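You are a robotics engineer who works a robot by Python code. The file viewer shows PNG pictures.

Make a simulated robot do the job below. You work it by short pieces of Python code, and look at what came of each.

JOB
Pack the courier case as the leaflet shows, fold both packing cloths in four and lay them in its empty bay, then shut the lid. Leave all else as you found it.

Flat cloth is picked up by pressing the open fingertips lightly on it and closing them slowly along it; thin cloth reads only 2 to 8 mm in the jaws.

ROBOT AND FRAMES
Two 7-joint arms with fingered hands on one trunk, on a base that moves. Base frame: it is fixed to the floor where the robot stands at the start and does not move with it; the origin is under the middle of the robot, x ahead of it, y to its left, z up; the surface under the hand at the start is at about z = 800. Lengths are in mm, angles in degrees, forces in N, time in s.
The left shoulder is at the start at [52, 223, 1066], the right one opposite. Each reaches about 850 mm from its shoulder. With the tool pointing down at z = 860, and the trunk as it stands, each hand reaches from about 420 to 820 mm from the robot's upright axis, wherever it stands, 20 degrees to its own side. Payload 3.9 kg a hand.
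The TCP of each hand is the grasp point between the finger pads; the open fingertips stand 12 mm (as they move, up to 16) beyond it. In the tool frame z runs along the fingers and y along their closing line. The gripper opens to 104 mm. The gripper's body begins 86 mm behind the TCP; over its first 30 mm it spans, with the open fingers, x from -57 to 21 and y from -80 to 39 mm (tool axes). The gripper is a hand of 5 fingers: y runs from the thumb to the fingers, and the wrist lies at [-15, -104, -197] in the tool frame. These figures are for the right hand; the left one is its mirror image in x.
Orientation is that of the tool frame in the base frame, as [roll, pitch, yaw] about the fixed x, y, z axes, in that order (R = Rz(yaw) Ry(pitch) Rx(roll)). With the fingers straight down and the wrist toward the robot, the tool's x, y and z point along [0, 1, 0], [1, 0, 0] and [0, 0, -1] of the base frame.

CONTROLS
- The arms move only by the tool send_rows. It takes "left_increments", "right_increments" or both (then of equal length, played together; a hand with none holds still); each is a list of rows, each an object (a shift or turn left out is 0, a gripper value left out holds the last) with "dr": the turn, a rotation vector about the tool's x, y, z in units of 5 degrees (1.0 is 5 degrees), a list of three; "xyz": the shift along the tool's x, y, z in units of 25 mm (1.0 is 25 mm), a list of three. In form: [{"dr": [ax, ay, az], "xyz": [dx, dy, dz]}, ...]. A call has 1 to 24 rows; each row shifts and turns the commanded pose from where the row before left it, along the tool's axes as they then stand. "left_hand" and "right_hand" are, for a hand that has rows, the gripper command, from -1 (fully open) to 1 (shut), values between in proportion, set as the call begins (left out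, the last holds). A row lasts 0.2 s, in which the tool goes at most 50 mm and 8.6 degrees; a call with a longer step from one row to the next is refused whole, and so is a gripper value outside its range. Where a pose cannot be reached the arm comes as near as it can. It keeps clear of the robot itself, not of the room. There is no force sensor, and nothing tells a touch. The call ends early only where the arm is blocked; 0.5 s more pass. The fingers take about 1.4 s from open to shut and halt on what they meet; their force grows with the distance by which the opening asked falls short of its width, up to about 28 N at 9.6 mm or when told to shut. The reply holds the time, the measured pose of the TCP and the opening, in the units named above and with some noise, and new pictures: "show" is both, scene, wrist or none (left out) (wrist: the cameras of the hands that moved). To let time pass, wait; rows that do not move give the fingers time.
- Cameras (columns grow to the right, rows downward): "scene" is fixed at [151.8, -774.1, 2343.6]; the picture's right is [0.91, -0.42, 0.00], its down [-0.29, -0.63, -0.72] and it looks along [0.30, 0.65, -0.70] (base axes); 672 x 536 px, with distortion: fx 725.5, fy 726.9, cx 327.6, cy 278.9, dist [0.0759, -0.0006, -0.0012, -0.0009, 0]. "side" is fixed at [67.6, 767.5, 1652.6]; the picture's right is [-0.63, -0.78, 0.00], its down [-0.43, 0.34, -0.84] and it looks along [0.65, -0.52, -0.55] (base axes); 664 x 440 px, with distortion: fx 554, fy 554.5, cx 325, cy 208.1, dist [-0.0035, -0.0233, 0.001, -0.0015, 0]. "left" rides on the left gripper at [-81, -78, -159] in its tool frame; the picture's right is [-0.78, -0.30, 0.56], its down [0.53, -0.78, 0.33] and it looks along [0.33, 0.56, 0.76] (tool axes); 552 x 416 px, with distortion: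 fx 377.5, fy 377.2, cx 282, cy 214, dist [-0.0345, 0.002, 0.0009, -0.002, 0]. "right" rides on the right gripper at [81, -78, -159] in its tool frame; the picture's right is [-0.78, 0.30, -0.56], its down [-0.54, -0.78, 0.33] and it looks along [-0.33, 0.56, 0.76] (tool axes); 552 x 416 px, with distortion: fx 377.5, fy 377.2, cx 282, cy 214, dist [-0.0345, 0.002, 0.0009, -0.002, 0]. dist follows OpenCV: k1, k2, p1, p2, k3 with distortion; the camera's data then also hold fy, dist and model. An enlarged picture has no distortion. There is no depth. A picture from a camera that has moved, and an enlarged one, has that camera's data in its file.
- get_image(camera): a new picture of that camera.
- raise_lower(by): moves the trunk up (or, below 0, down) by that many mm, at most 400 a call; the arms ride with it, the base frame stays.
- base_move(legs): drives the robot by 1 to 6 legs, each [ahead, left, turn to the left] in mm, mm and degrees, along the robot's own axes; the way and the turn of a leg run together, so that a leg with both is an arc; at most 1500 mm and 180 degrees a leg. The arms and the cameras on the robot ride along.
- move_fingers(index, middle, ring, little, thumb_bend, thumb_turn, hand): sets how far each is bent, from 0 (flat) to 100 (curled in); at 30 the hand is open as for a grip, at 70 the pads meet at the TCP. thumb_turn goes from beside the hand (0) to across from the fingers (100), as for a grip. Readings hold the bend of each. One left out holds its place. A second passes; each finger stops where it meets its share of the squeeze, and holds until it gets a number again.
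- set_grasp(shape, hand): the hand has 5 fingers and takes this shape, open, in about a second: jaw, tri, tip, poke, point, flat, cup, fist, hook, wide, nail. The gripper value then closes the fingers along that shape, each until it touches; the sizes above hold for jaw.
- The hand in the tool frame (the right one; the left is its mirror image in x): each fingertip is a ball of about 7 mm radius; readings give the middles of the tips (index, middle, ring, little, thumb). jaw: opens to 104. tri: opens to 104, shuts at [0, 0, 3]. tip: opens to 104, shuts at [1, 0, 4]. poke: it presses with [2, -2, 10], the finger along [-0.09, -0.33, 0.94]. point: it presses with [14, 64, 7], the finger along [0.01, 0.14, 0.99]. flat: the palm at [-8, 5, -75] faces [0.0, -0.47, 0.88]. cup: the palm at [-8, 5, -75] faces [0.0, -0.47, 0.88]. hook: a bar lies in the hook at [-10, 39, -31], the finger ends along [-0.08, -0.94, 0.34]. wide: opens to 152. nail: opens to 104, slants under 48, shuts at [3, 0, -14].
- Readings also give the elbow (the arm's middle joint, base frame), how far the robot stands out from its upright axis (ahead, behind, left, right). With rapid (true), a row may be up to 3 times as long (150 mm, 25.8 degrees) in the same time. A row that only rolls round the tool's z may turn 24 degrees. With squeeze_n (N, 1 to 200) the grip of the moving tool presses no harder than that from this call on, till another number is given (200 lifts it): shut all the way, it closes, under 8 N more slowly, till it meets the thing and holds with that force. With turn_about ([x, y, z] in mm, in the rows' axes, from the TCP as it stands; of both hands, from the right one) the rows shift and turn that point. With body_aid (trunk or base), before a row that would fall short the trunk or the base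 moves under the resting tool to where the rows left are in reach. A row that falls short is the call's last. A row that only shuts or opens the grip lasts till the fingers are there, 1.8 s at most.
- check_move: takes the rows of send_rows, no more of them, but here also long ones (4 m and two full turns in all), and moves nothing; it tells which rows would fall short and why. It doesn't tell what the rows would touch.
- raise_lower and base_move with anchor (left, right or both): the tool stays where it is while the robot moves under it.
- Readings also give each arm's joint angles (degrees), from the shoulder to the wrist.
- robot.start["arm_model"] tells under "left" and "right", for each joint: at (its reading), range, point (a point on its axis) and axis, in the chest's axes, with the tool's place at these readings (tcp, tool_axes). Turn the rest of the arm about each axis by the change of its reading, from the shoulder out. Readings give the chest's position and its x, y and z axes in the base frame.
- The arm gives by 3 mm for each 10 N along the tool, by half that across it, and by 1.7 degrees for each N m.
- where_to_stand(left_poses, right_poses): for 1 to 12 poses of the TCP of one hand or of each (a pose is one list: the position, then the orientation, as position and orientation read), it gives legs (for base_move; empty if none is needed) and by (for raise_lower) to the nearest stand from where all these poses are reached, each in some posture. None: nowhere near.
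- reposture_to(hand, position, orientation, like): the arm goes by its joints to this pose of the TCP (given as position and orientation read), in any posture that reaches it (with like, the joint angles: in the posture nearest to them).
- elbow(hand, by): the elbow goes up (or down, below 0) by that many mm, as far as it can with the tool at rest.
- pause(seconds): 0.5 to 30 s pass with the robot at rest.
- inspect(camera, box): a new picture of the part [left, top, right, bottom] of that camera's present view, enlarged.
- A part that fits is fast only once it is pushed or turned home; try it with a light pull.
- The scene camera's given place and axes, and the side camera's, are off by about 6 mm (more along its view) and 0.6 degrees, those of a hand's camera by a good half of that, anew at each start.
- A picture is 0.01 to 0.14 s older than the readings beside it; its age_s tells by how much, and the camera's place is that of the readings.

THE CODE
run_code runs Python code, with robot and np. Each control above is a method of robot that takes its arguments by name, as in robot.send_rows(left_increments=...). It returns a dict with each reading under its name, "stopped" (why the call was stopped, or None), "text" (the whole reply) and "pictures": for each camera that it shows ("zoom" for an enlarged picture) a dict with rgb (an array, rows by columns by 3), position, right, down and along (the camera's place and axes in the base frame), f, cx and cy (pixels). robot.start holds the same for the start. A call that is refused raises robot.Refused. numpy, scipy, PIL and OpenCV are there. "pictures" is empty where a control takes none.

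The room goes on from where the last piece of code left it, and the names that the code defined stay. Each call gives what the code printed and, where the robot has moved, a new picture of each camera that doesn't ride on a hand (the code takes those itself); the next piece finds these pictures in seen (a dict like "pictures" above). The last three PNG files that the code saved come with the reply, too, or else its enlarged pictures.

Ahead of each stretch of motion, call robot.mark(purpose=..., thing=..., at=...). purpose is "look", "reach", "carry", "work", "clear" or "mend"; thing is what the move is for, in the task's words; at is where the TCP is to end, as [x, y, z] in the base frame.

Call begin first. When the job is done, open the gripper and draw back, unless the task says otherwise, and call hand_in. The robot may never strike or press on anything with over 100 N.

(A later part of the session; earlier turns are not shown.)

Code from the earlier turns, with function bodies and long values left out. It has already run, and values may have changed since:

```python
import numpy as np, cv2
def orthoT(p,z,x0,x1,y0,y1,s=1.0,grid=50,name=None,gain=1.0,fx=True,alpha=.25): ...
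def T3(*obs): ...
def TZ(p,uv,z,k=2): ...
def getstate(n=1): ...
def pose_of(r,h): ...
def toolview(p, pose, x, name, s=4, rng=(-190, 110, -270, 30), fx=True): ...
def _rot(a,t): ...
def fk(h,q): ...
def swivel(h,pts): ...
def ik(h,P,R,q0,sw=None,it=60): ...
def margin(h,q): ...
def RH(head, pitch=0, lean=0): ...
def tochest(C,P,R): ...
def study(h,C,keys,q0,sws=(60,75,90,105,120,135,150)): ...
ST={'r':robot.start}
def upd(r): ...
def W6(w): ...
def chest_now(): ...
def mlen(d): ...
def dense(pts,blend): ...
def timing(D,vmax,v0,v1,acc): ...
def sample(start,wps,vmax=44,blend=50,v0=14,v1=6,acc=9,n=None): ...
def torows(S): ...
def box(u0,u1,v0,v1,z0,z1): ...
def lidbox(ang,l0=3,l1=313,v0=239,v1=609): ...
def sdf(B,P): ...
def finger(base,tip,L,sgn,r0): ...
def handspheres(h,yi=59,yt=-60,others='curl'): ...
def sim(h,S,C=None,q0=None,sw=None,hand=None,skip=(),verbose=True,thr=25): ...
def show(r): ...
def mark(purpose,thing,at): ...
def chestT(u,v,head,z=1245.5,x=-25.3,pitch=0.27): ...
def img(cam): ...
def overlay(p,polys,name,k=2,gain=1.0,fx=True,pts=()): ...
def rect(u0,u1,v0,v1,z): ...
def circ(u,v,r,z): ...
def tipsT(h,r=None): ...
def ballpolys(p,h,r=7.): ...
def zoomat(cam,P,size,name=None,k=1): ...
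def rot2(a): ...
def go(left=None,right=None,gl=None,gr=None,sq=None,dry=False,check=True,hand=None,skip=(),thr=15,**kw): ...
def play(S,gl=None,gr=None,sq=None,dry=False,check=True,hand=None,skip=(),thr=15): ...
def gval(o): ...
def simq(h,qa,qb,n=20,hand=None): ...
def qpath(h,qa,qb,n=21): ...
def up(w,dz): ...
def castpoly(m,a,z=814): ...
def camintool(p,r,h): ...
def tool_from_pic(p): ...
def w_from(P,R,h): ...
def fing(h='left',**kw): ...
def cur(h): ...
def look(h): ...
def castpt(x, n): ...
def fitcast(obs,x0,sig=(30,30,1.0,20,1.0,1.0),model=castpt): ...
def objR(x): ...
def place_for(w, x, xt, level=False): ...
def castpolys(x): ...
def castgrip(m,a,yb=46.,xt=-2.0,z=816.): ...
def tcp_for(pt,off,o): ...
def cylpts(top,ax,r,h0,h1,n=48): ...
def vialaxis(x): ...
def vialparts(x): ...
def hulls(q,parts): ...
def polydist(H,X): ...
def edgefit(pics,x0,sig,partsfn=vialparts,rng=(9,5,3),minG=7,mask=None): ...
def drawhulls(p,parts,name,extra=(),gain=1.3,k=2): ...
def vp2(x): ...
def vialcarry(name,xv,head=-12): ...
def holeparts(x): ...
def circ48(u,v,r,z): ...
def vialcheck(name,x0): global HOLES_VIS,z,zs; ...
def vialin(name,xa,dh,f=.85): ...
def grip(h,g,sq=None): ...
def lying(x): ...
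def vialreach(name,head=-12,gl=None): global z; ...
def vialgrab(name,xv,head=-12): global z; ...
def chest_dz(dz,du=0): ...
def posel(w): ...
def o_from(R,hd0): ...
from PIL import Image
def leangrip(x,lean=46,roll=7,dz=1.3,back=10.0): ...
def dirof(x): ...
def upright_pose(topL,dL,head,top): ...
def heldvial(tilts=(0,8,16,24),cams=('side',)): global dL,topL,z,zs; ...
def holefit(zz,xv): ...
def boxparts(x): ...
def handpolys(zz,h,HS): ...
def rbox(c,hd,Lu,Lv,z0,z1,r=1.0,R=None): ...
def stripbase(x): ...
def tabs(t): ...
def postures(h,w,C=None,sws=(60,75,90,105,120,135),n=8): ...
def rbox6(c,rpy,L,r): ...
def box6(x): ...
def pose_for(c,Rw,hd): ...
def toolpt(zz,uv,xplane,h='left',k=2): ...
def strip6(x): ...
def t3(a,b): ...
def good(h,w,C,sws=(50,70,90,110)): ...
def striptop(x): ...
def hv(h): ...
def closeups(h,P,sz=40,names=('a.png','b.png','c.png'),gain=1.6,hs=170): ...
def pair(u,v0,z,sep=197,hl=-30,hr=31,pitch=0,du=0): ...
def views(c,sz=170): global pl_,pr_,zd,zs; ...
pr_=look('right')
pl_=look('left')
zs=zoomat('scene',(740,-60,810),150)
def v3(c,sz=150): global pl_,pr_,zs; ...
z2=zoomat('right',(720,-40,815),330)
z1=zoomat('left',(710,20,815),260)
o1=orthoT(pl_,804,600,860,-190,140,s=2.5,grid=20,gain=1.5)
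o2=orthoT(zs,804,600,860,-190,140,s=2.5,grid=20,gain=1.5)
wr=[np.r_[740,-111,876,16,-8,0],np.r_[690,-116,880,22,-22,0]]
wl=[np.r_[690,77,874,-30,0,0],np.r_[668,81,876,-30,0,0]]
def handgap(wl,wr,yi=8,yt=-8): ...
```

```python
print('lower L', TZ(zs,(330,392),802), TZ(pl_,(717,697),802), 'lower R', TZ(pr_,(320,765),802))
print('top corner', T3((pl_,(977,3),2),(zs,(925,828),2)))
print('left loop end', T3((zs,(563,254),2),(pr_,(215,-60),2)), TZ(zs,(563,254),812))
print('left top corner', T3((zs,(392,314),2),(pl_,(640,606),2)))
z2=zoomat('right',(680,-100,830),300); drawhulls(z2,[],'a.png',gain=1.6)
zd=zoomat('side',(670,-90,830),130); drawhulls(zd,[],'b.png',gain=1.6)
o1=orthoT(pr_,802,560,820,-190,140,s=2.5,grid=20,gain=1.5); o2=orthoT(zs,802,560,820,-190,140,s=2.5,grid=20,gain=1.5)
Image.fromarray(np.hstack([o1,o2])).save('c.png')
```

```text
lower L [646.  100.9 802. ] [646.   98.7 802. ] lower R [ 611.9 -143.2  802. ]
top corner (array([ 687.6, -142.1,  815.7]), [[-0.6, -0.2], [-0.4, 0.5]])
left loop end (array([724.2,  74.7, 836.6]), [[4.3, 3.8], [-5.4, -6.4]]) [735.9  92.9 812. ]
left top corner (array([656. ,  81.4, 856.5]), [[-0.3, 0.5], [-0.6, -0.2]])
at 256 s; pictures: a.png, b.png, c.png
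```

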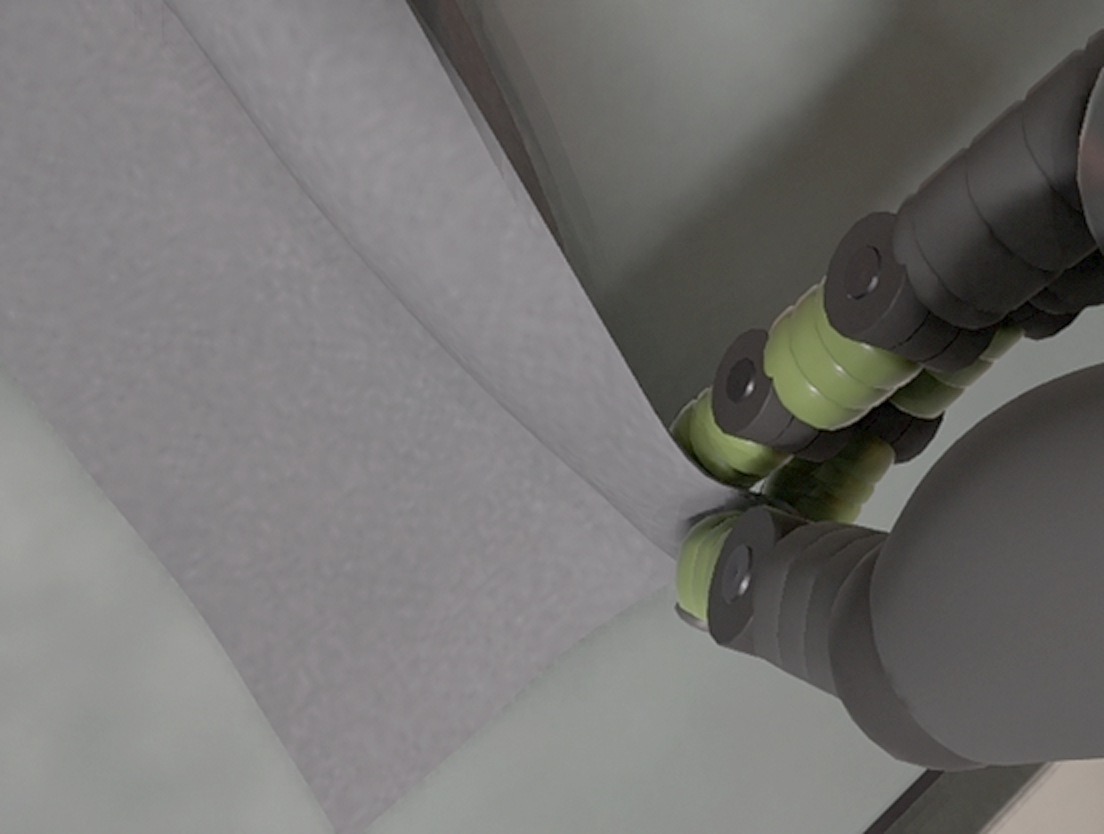

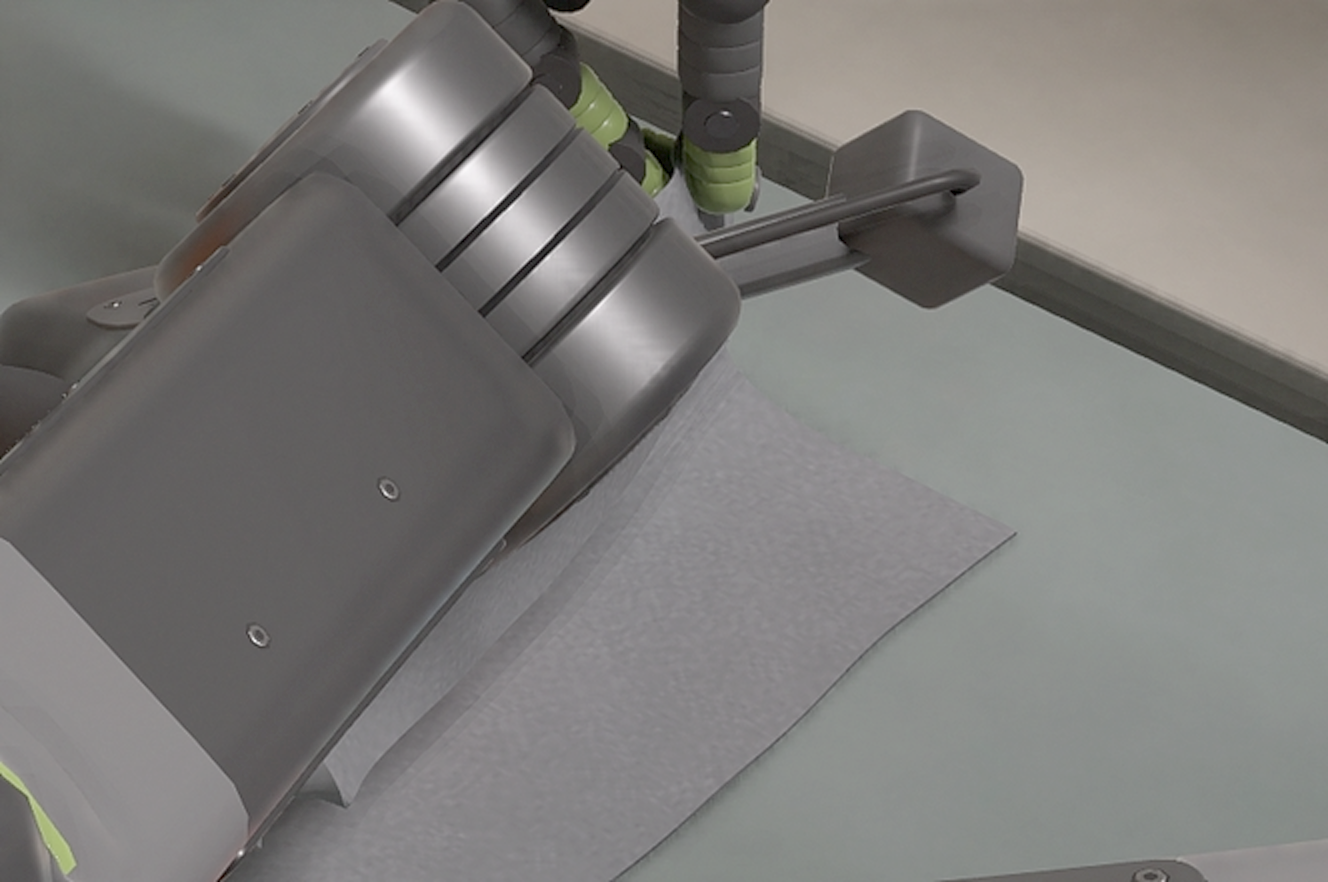

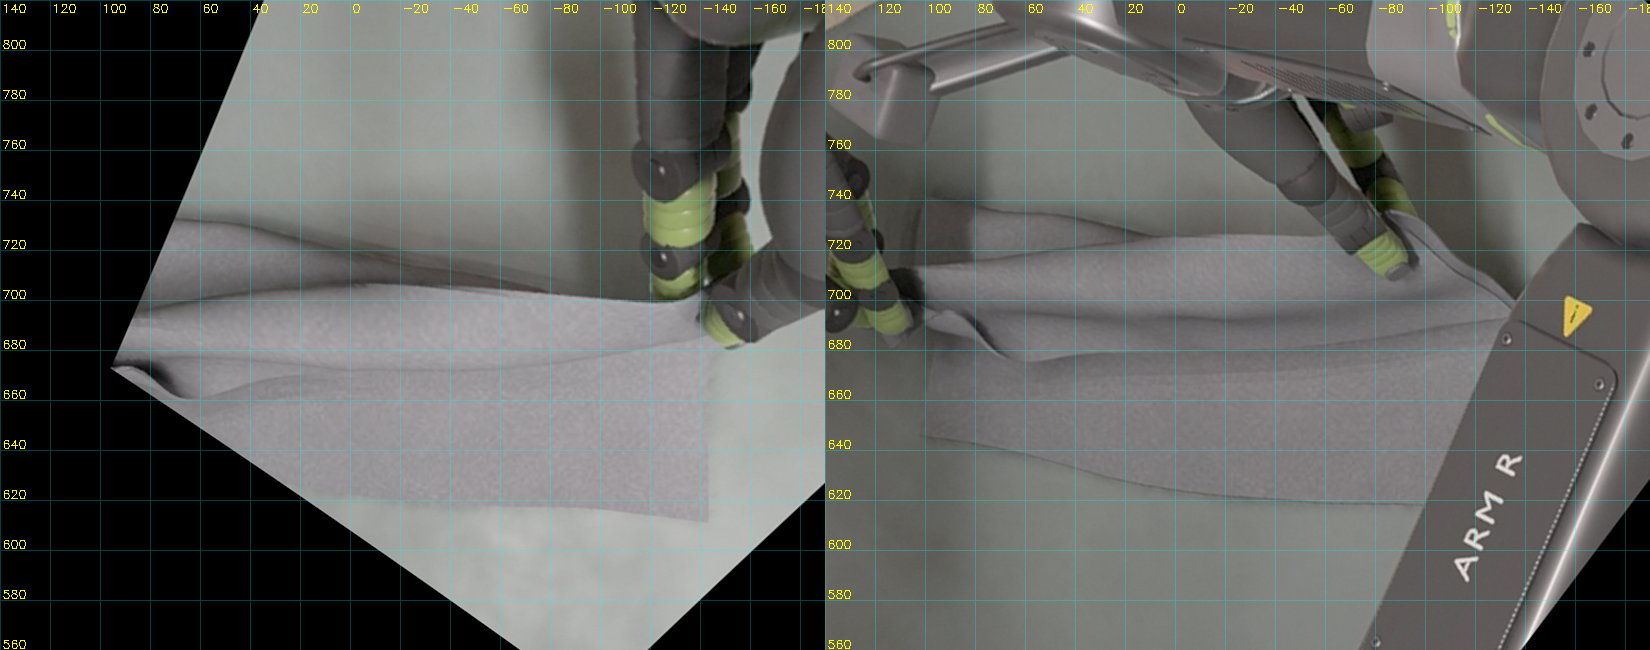

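```python
wr=[np.r_[735,-113,868,22,-10,0],np.r_[780,-110,832,24,0,0]]
wl=[np.r_[720,76,862,-30,0,0],np.r_[762,72,826,-30,0,0]]
print(handgap(wl[-1],wr[-1]))
mark('mend','grey packing cloth',wl[-1])
go(left=wl,right=wr,vmax=26,v0=12,blend=30)
pl_=look('left'); zs=zoomat('scene',(720,-10,810),190)
r=robot.send_rows(left_increments=[{}],right_increments=[{}],left_hand=gval(40),right_hand=gval(40)); upd(r); print(r['time_s'])
pl0=pl_
v3((720,-10,810),190)
drawhulls(pl0,[],'b.png',gain=1.6)
```

```text
(55.3, 'cam', 'cam')
t=257.7 rows=6 stopped=None
 left: [762.9  73.4 826.9 -30.   -0.2   0.1] err [ 0.9  1.4  0.9  0.  -0.2  0.1] open 0.0 q [  82   35 -103   98   50  -45   51] sw 98 elbow [ 536.9  390.4 1117.3]
 right: [ 779.8 -110.3  830.6   23.9    0.1   -0.2] err [-0.2 -0.3 -1.4 -0.1  0.1 -0.2] open 0.1 q [  94   34 -118   97   50  -39   64] sw 111 elbow [ 548.3 -400.9 1171.5]
259.4
at 259 s; pictures: scene, side, a.png, c.png, b.png
```

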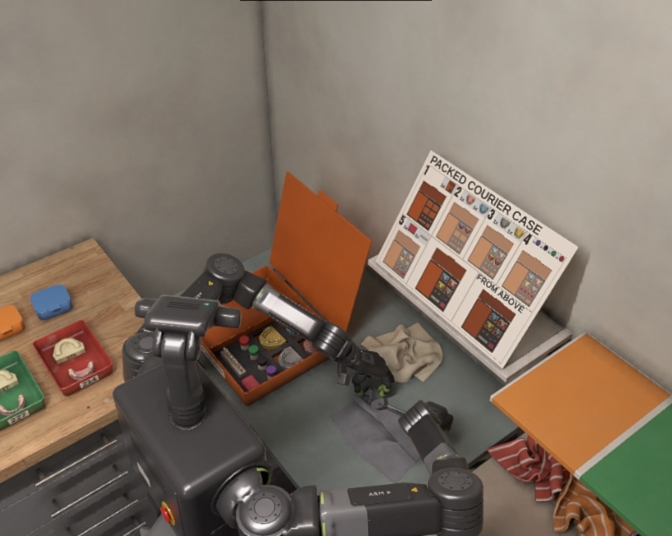

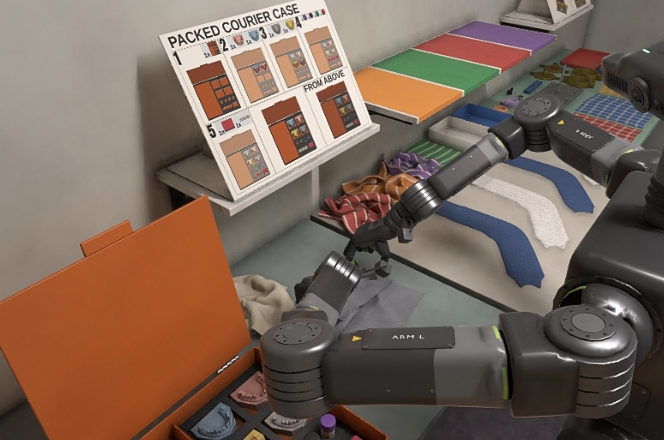

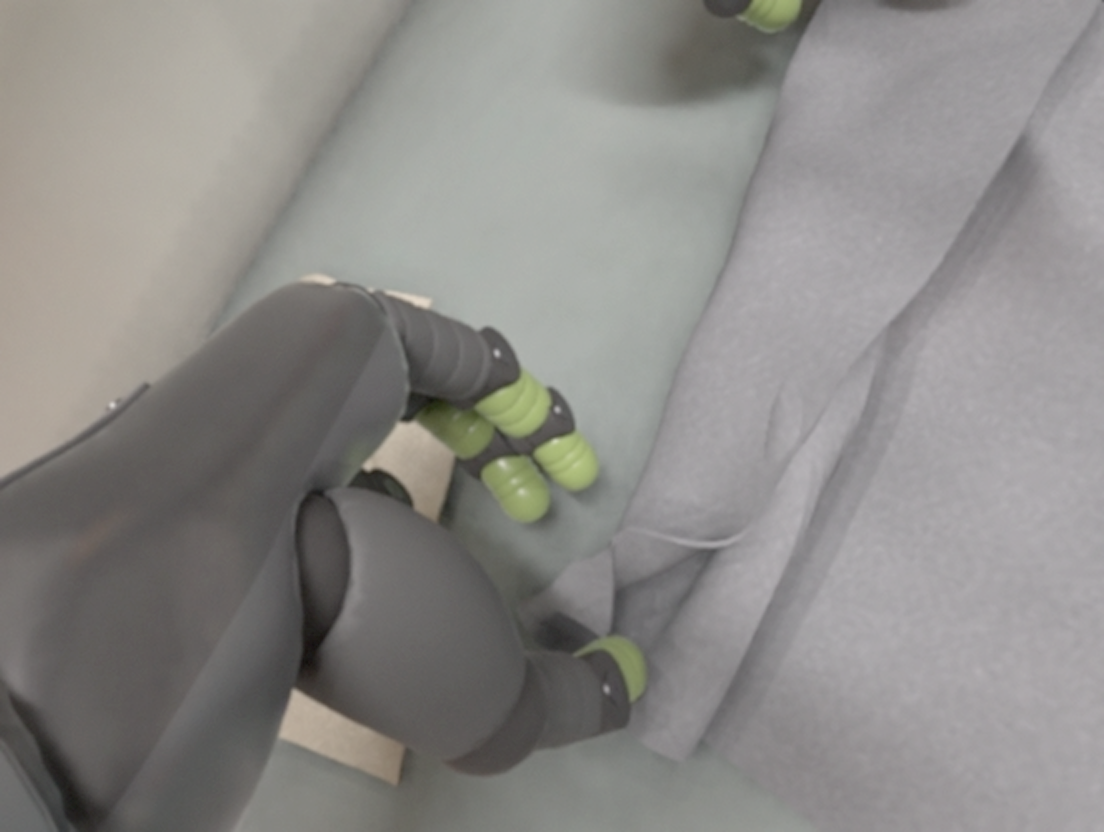

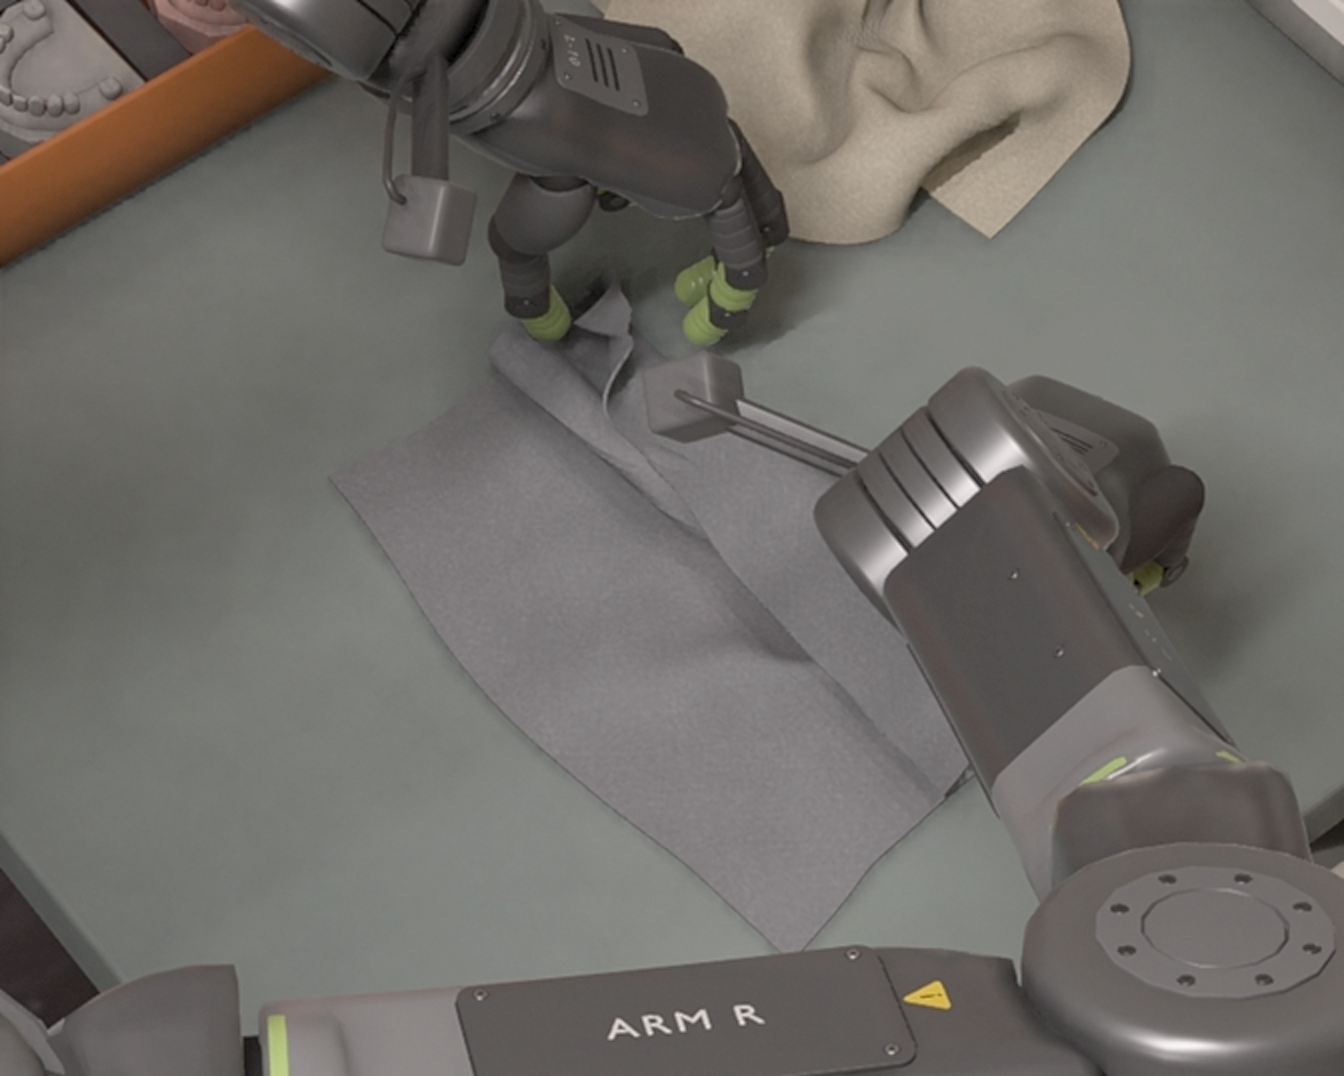

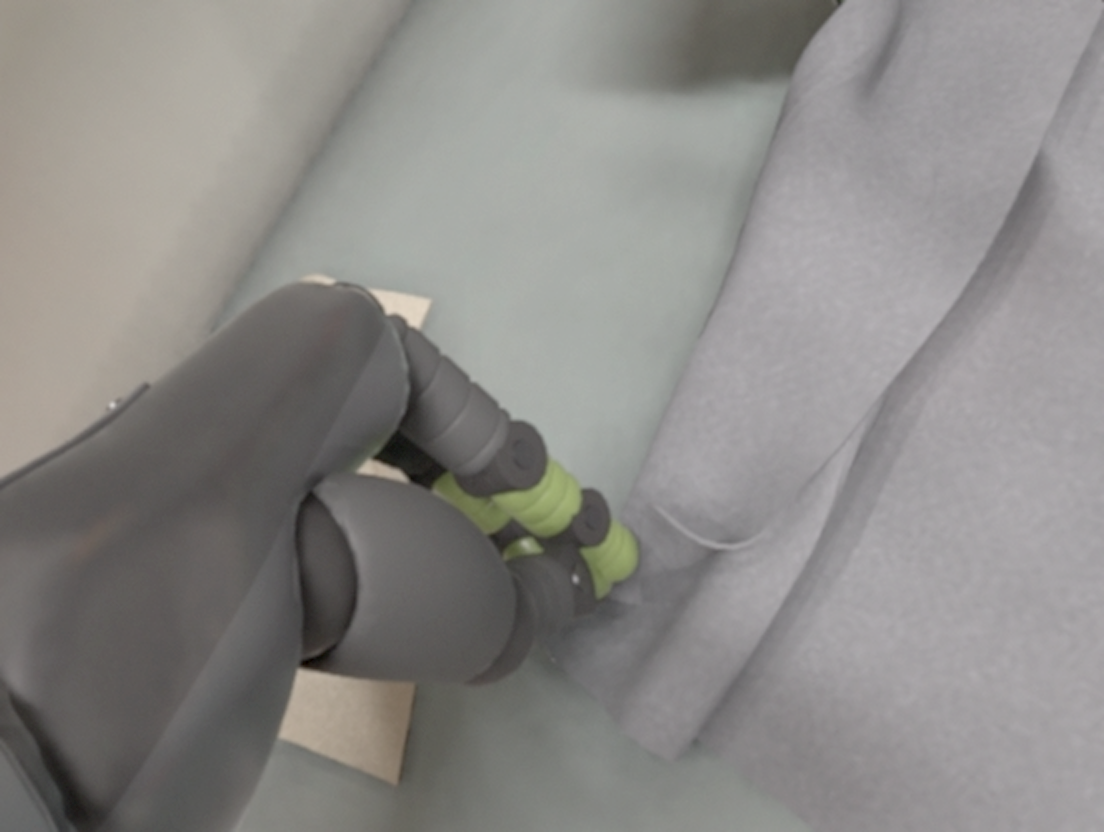

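```python
NL=TZ(zs,(329,478),802); NR=TZ(zs,(793,957),802); print(NL,NR,np.linalg.norm(NL-NR))
for uv in [(400,575),(450,655),(560,770),(680,860),(410,435),(495,385),(875,862),(945,795)]: print(uv,TZ(zs,uv,802))
zd=zoomat('side',(660,-20,802),190); drawhulls(zd,[],'b.png',gain=1.6)
orthoT(zs,802,560,900,-190,200,s=3,grid=20,gain=1.5,name='a.png');
```

```text
[642.   92.4 802. ] [ 650. -155.  802.] 247.523944215432
(400, 575) [637.2  44.  802. ]
(450, 655) [631.   7. 802.]
(560, 770) [632.8 -52.3 802. ]
(680, 860) [ 643.3 -104.1  802. ]
(410, 435) [676.9  89.7 802. ]
(495, 385) [715.3  88.6 802. ]
(875, 862) [ 695.6 -144.4  802. ]
(945, 795) [ 731.9 -139.3  802. ]
at 259 s; pictures: b.png, a.png
```

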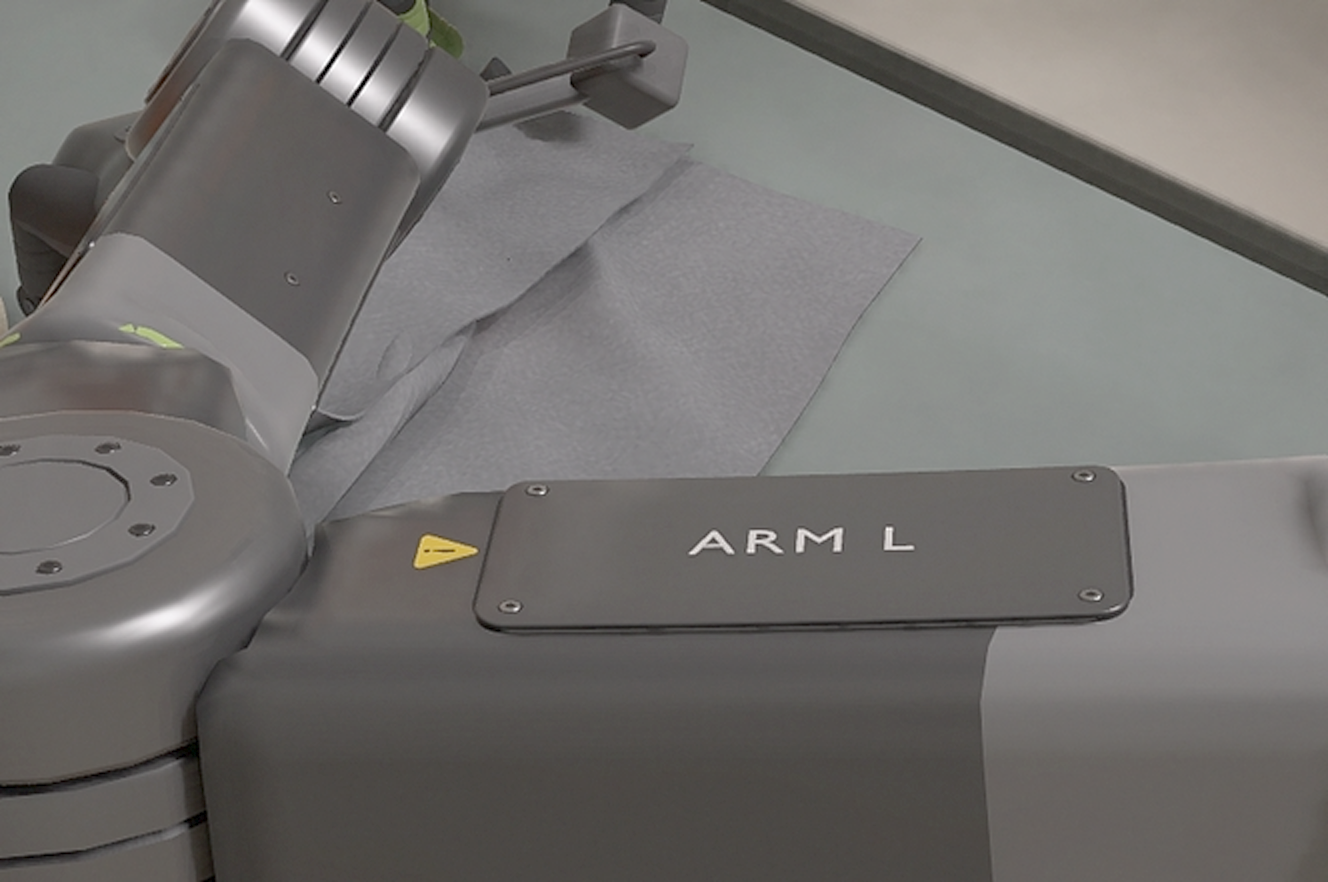

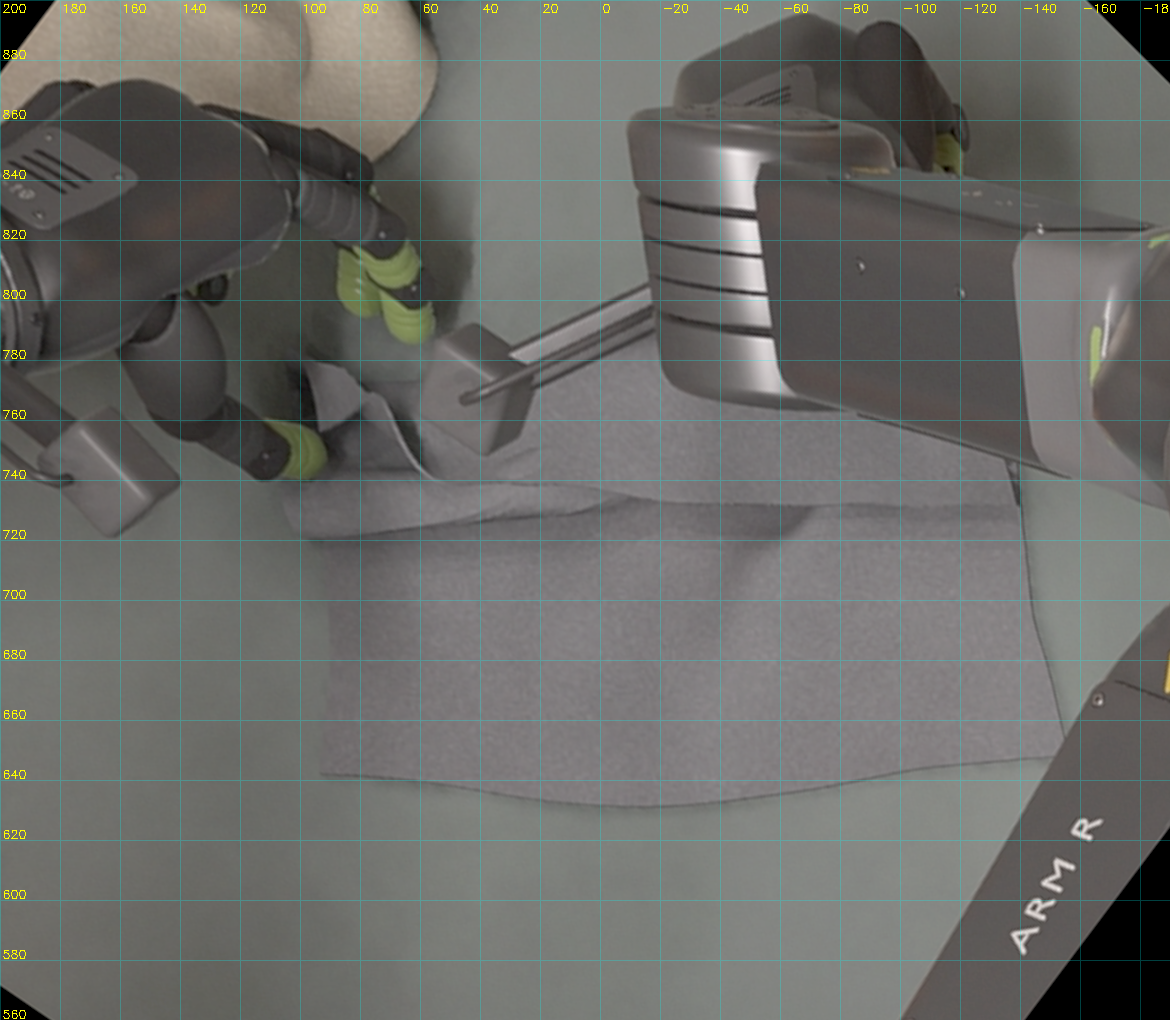

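```python
def cpinch(corner,hd,side,du=6,dv=10,half=27,z=812.6):
    th=np.array([corner[0]+du,corner[1]-side*dv]); return np.r_[th+half*np.array([np.cos(np.radians(hd)),np.sin(np.radians(hd))]),z,hd,0,0]
gl_=cpinch(NL,-28,1); gr_=cpinch(NR,28,-1,du=5,dv=11); print(gl_,gr_,handgap(gl_,gr_,27,-27))
cl,cr=cur('left'),cur('right')
wl=[cl+[-4,0,24,0,0,0],gl_+[8,0,40,0,0,0],gl_]; wr=[cr+[-4,0,22,0,0,0],gr_+[8,0,40,0,0,0],gr_]
HT={h:handspheres(h,27,-27,'tri') for h in ('left','right')}
go(left=wl,right=wr,dry=True,vmax=30,v1=4,blend=25,hand=HT,skip=('table',))
mark('mend','grey packing cloth, near corners',gl_)
go(left=wl,right=wr,vmax=30,v1=4,acc=7,blend=25)
v3((690,-30,810),190); print(cur('left'),cur('right'),tipsT('left')[[0,1,4]],tipsT('right')[[0,1,4]])
```

```text
[671.9  69.7 812.6 -28.    0.    0. ] [ 678.8 -131.3  812.6   28.     0.     0. ] (76.1, 'cam', 'cam')
left n=7 margin(27, 'j4', 5) fails[] q_end [  80   40 -107  116   33  -54   70] {}
right n=7 margin(24, 'j3', 5) fails[] q_end [  93   43 -123  117   32  -43   76] {}
every row is in reach
left fingertips at the last pose, as now bent (base frame): [[666.0, 193.0, 809.0], [671.0, 210.0, 809.0], [642.0, 235.0, 869.0], [645.0, 246.0, 875.0], [615.0, 217.0, 810.0]]
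right fingertips at the last pose, as now bent (base frame): [[706.0, 39.0, 809.0], [717.0, 26.0, 809.0], [702.0, -9.0, 869.0], [708.0, -19.0, 875.0], [670.0, -3.0, 810.0]]
t=261.3 rows=7 stopped=None
 left: [672.3  69.2 812.8 -28.1   0.1   0.2] err [ 0.4 -0.5  0.2 -0.1  0.1  0.2] open 41.0 q [  77   40 -104  116   33  -55   68] sw 95 elbow [ 515.   413.5 1102.2]
 right: [ 678.8 -129.1  812.6   27.9   -0.     0.5] err [-0.   2.3  0.  -0.1 -0.   0.5] open 40.8 q [  89   45 -119  116   33  -44   73] sw 107 elbow [ 510.4 -450.8 1153.7]
[671.8  69.3 812.6 -28.1   0.1   0.1] [ 678.1 -129.2  812.7   28.    -0.1    0.5] [[691.9  48.9 808.6]
 [701.   64.4 809. ]
 [647.5  81.7 809.9]] [[ 698.3 -108.3  809.3]
 [ 707.2 -123.5  809. ]
 [ 653.8 -141.7  809.1]]
at 261 s; pictures: scene, side, a.png, b.png, c.png
```

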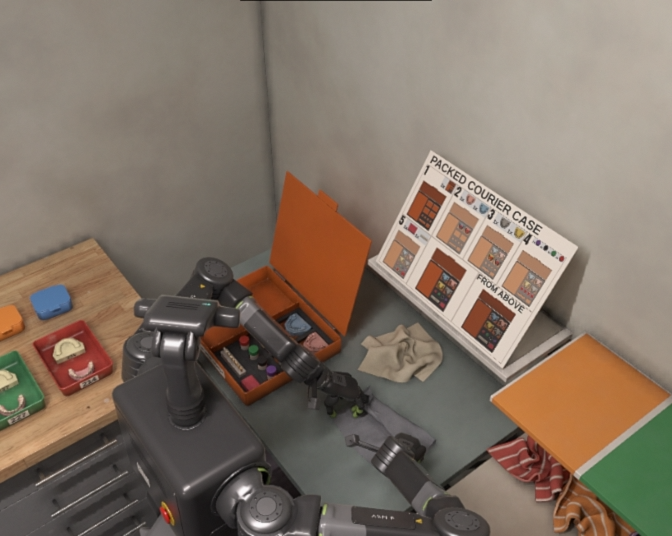

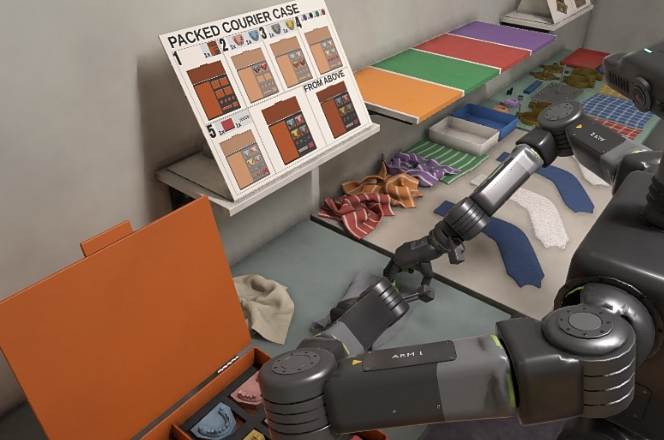

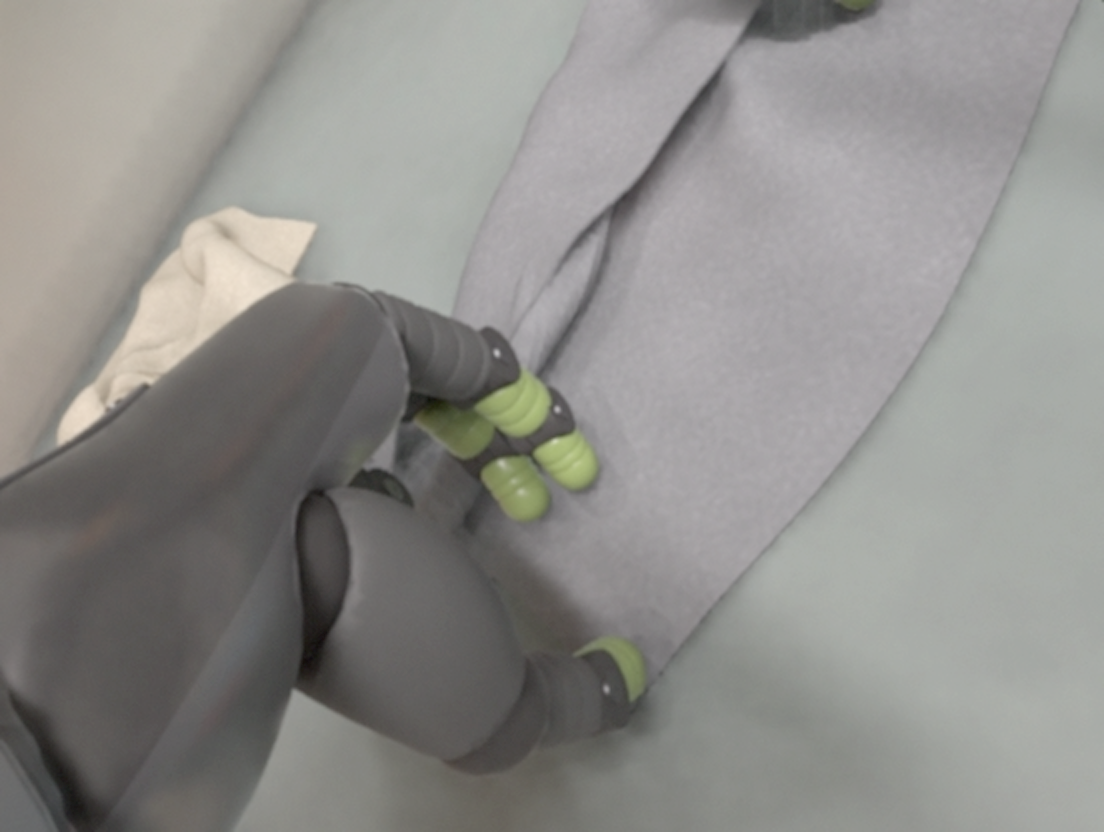

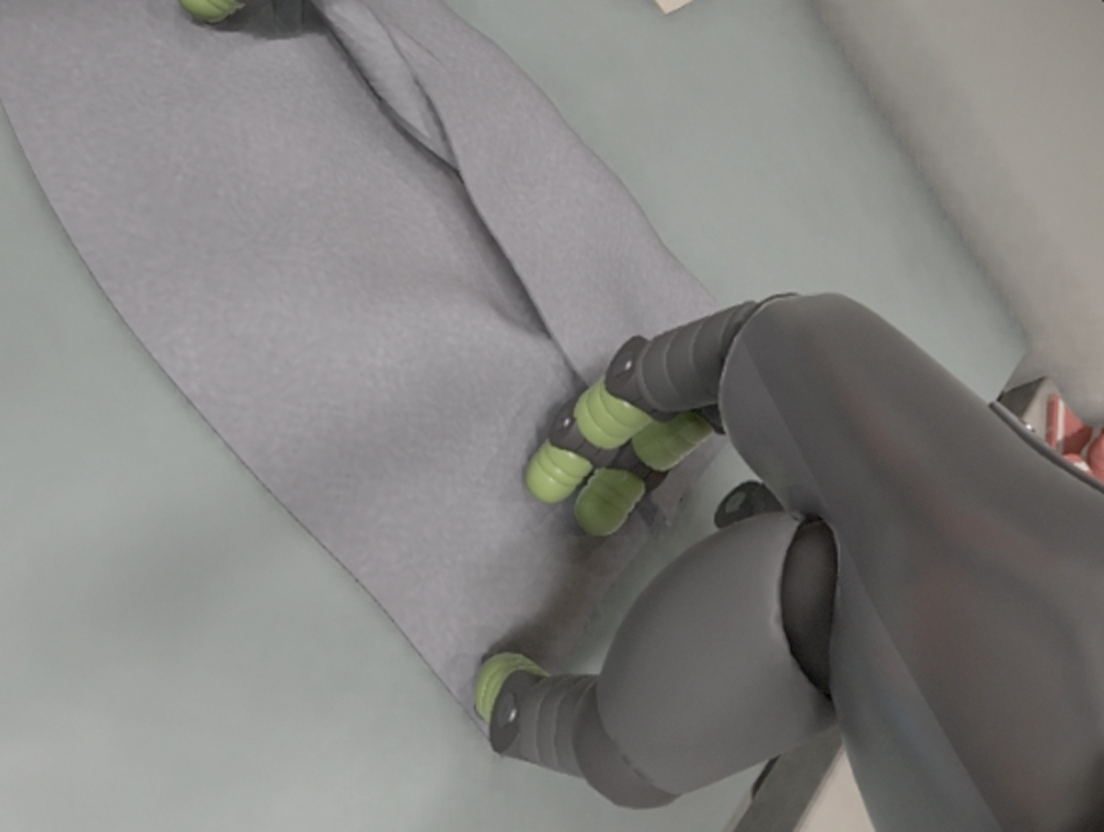

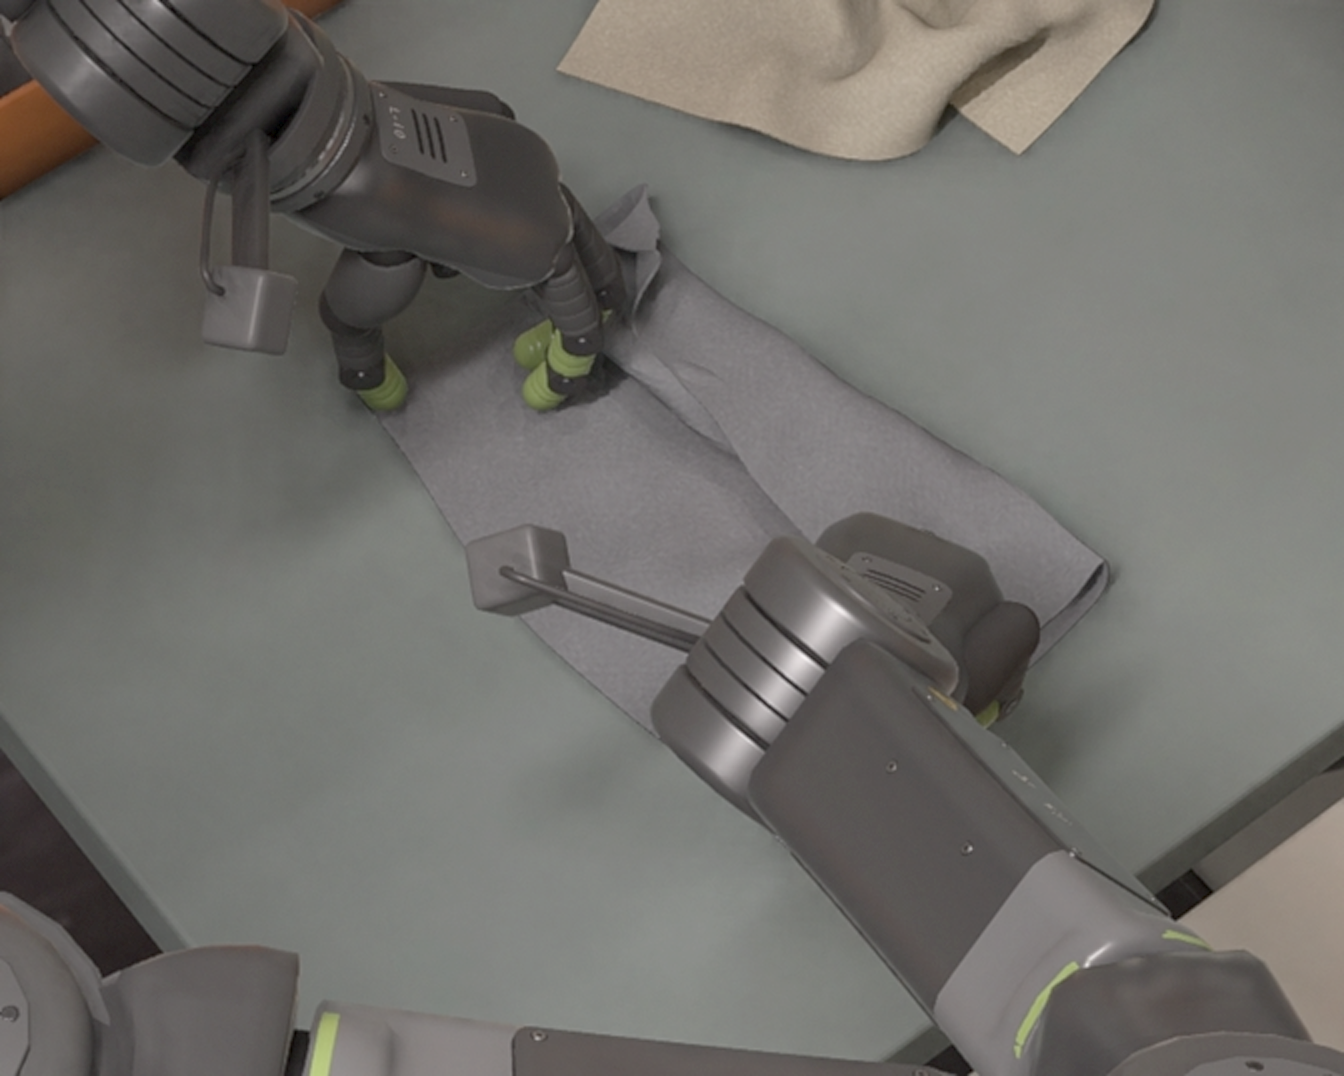

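```python
cl,cr=cur('left'),cur('right')
def lin(a,b,n): return np.linspace(a,b,n+1)
Sl=np.vstack([lin(cl,cl+[0,-10,0,0,0,0],4),cl+[0,-10,0,0,0,0]]); Sr=np.vstack([lin(cr,cr+[0,10,0,0,0,0],4),cr+[0,10,0,0,0,0]])
play({'left':Sl,'right':Sr},gl=1,gr=1,sq=7)
v3((690,-30,810),190); print(np.array(ST['r']['left_fingertips'])[[0,1,4]],np.array(ST['r']['right_fingertips'])[[0,1,4]])
```

```text
t=262.8 rows=5 stopped=None
 left: [672.4  59.8 812.7 -28.1   0.1   0.2] err [ 0.7  0.5  0.1 -0.  -0.   0.1] open 8.4 q [  77   38 -104  115   33  -56   68] sw 95 elbow [ 525.5  404.8 1099.8]
 right: [ 678.4 -119.8  813.2   27.9   -0.     0.5] err [ 0.3 -0.6  0.5 -0.1  0.1  0. ] open 10.4 q [  89   44 -118  116   33  -45   74] sw 107 elbow [ 516.9 -440.4 1149.4]
[[ -9.1   8.3   4.1]
 [  8.9  11.3   4.1]
 [  0.6 -13.3   2.4]] [[  8.7  10.8   4.3]
 [ -7.5  11.1   3.9]
 [ -0.2 -12.9   3.2]]
at 264 s; pictures: scene, side, a.png, b.png, c.png
```

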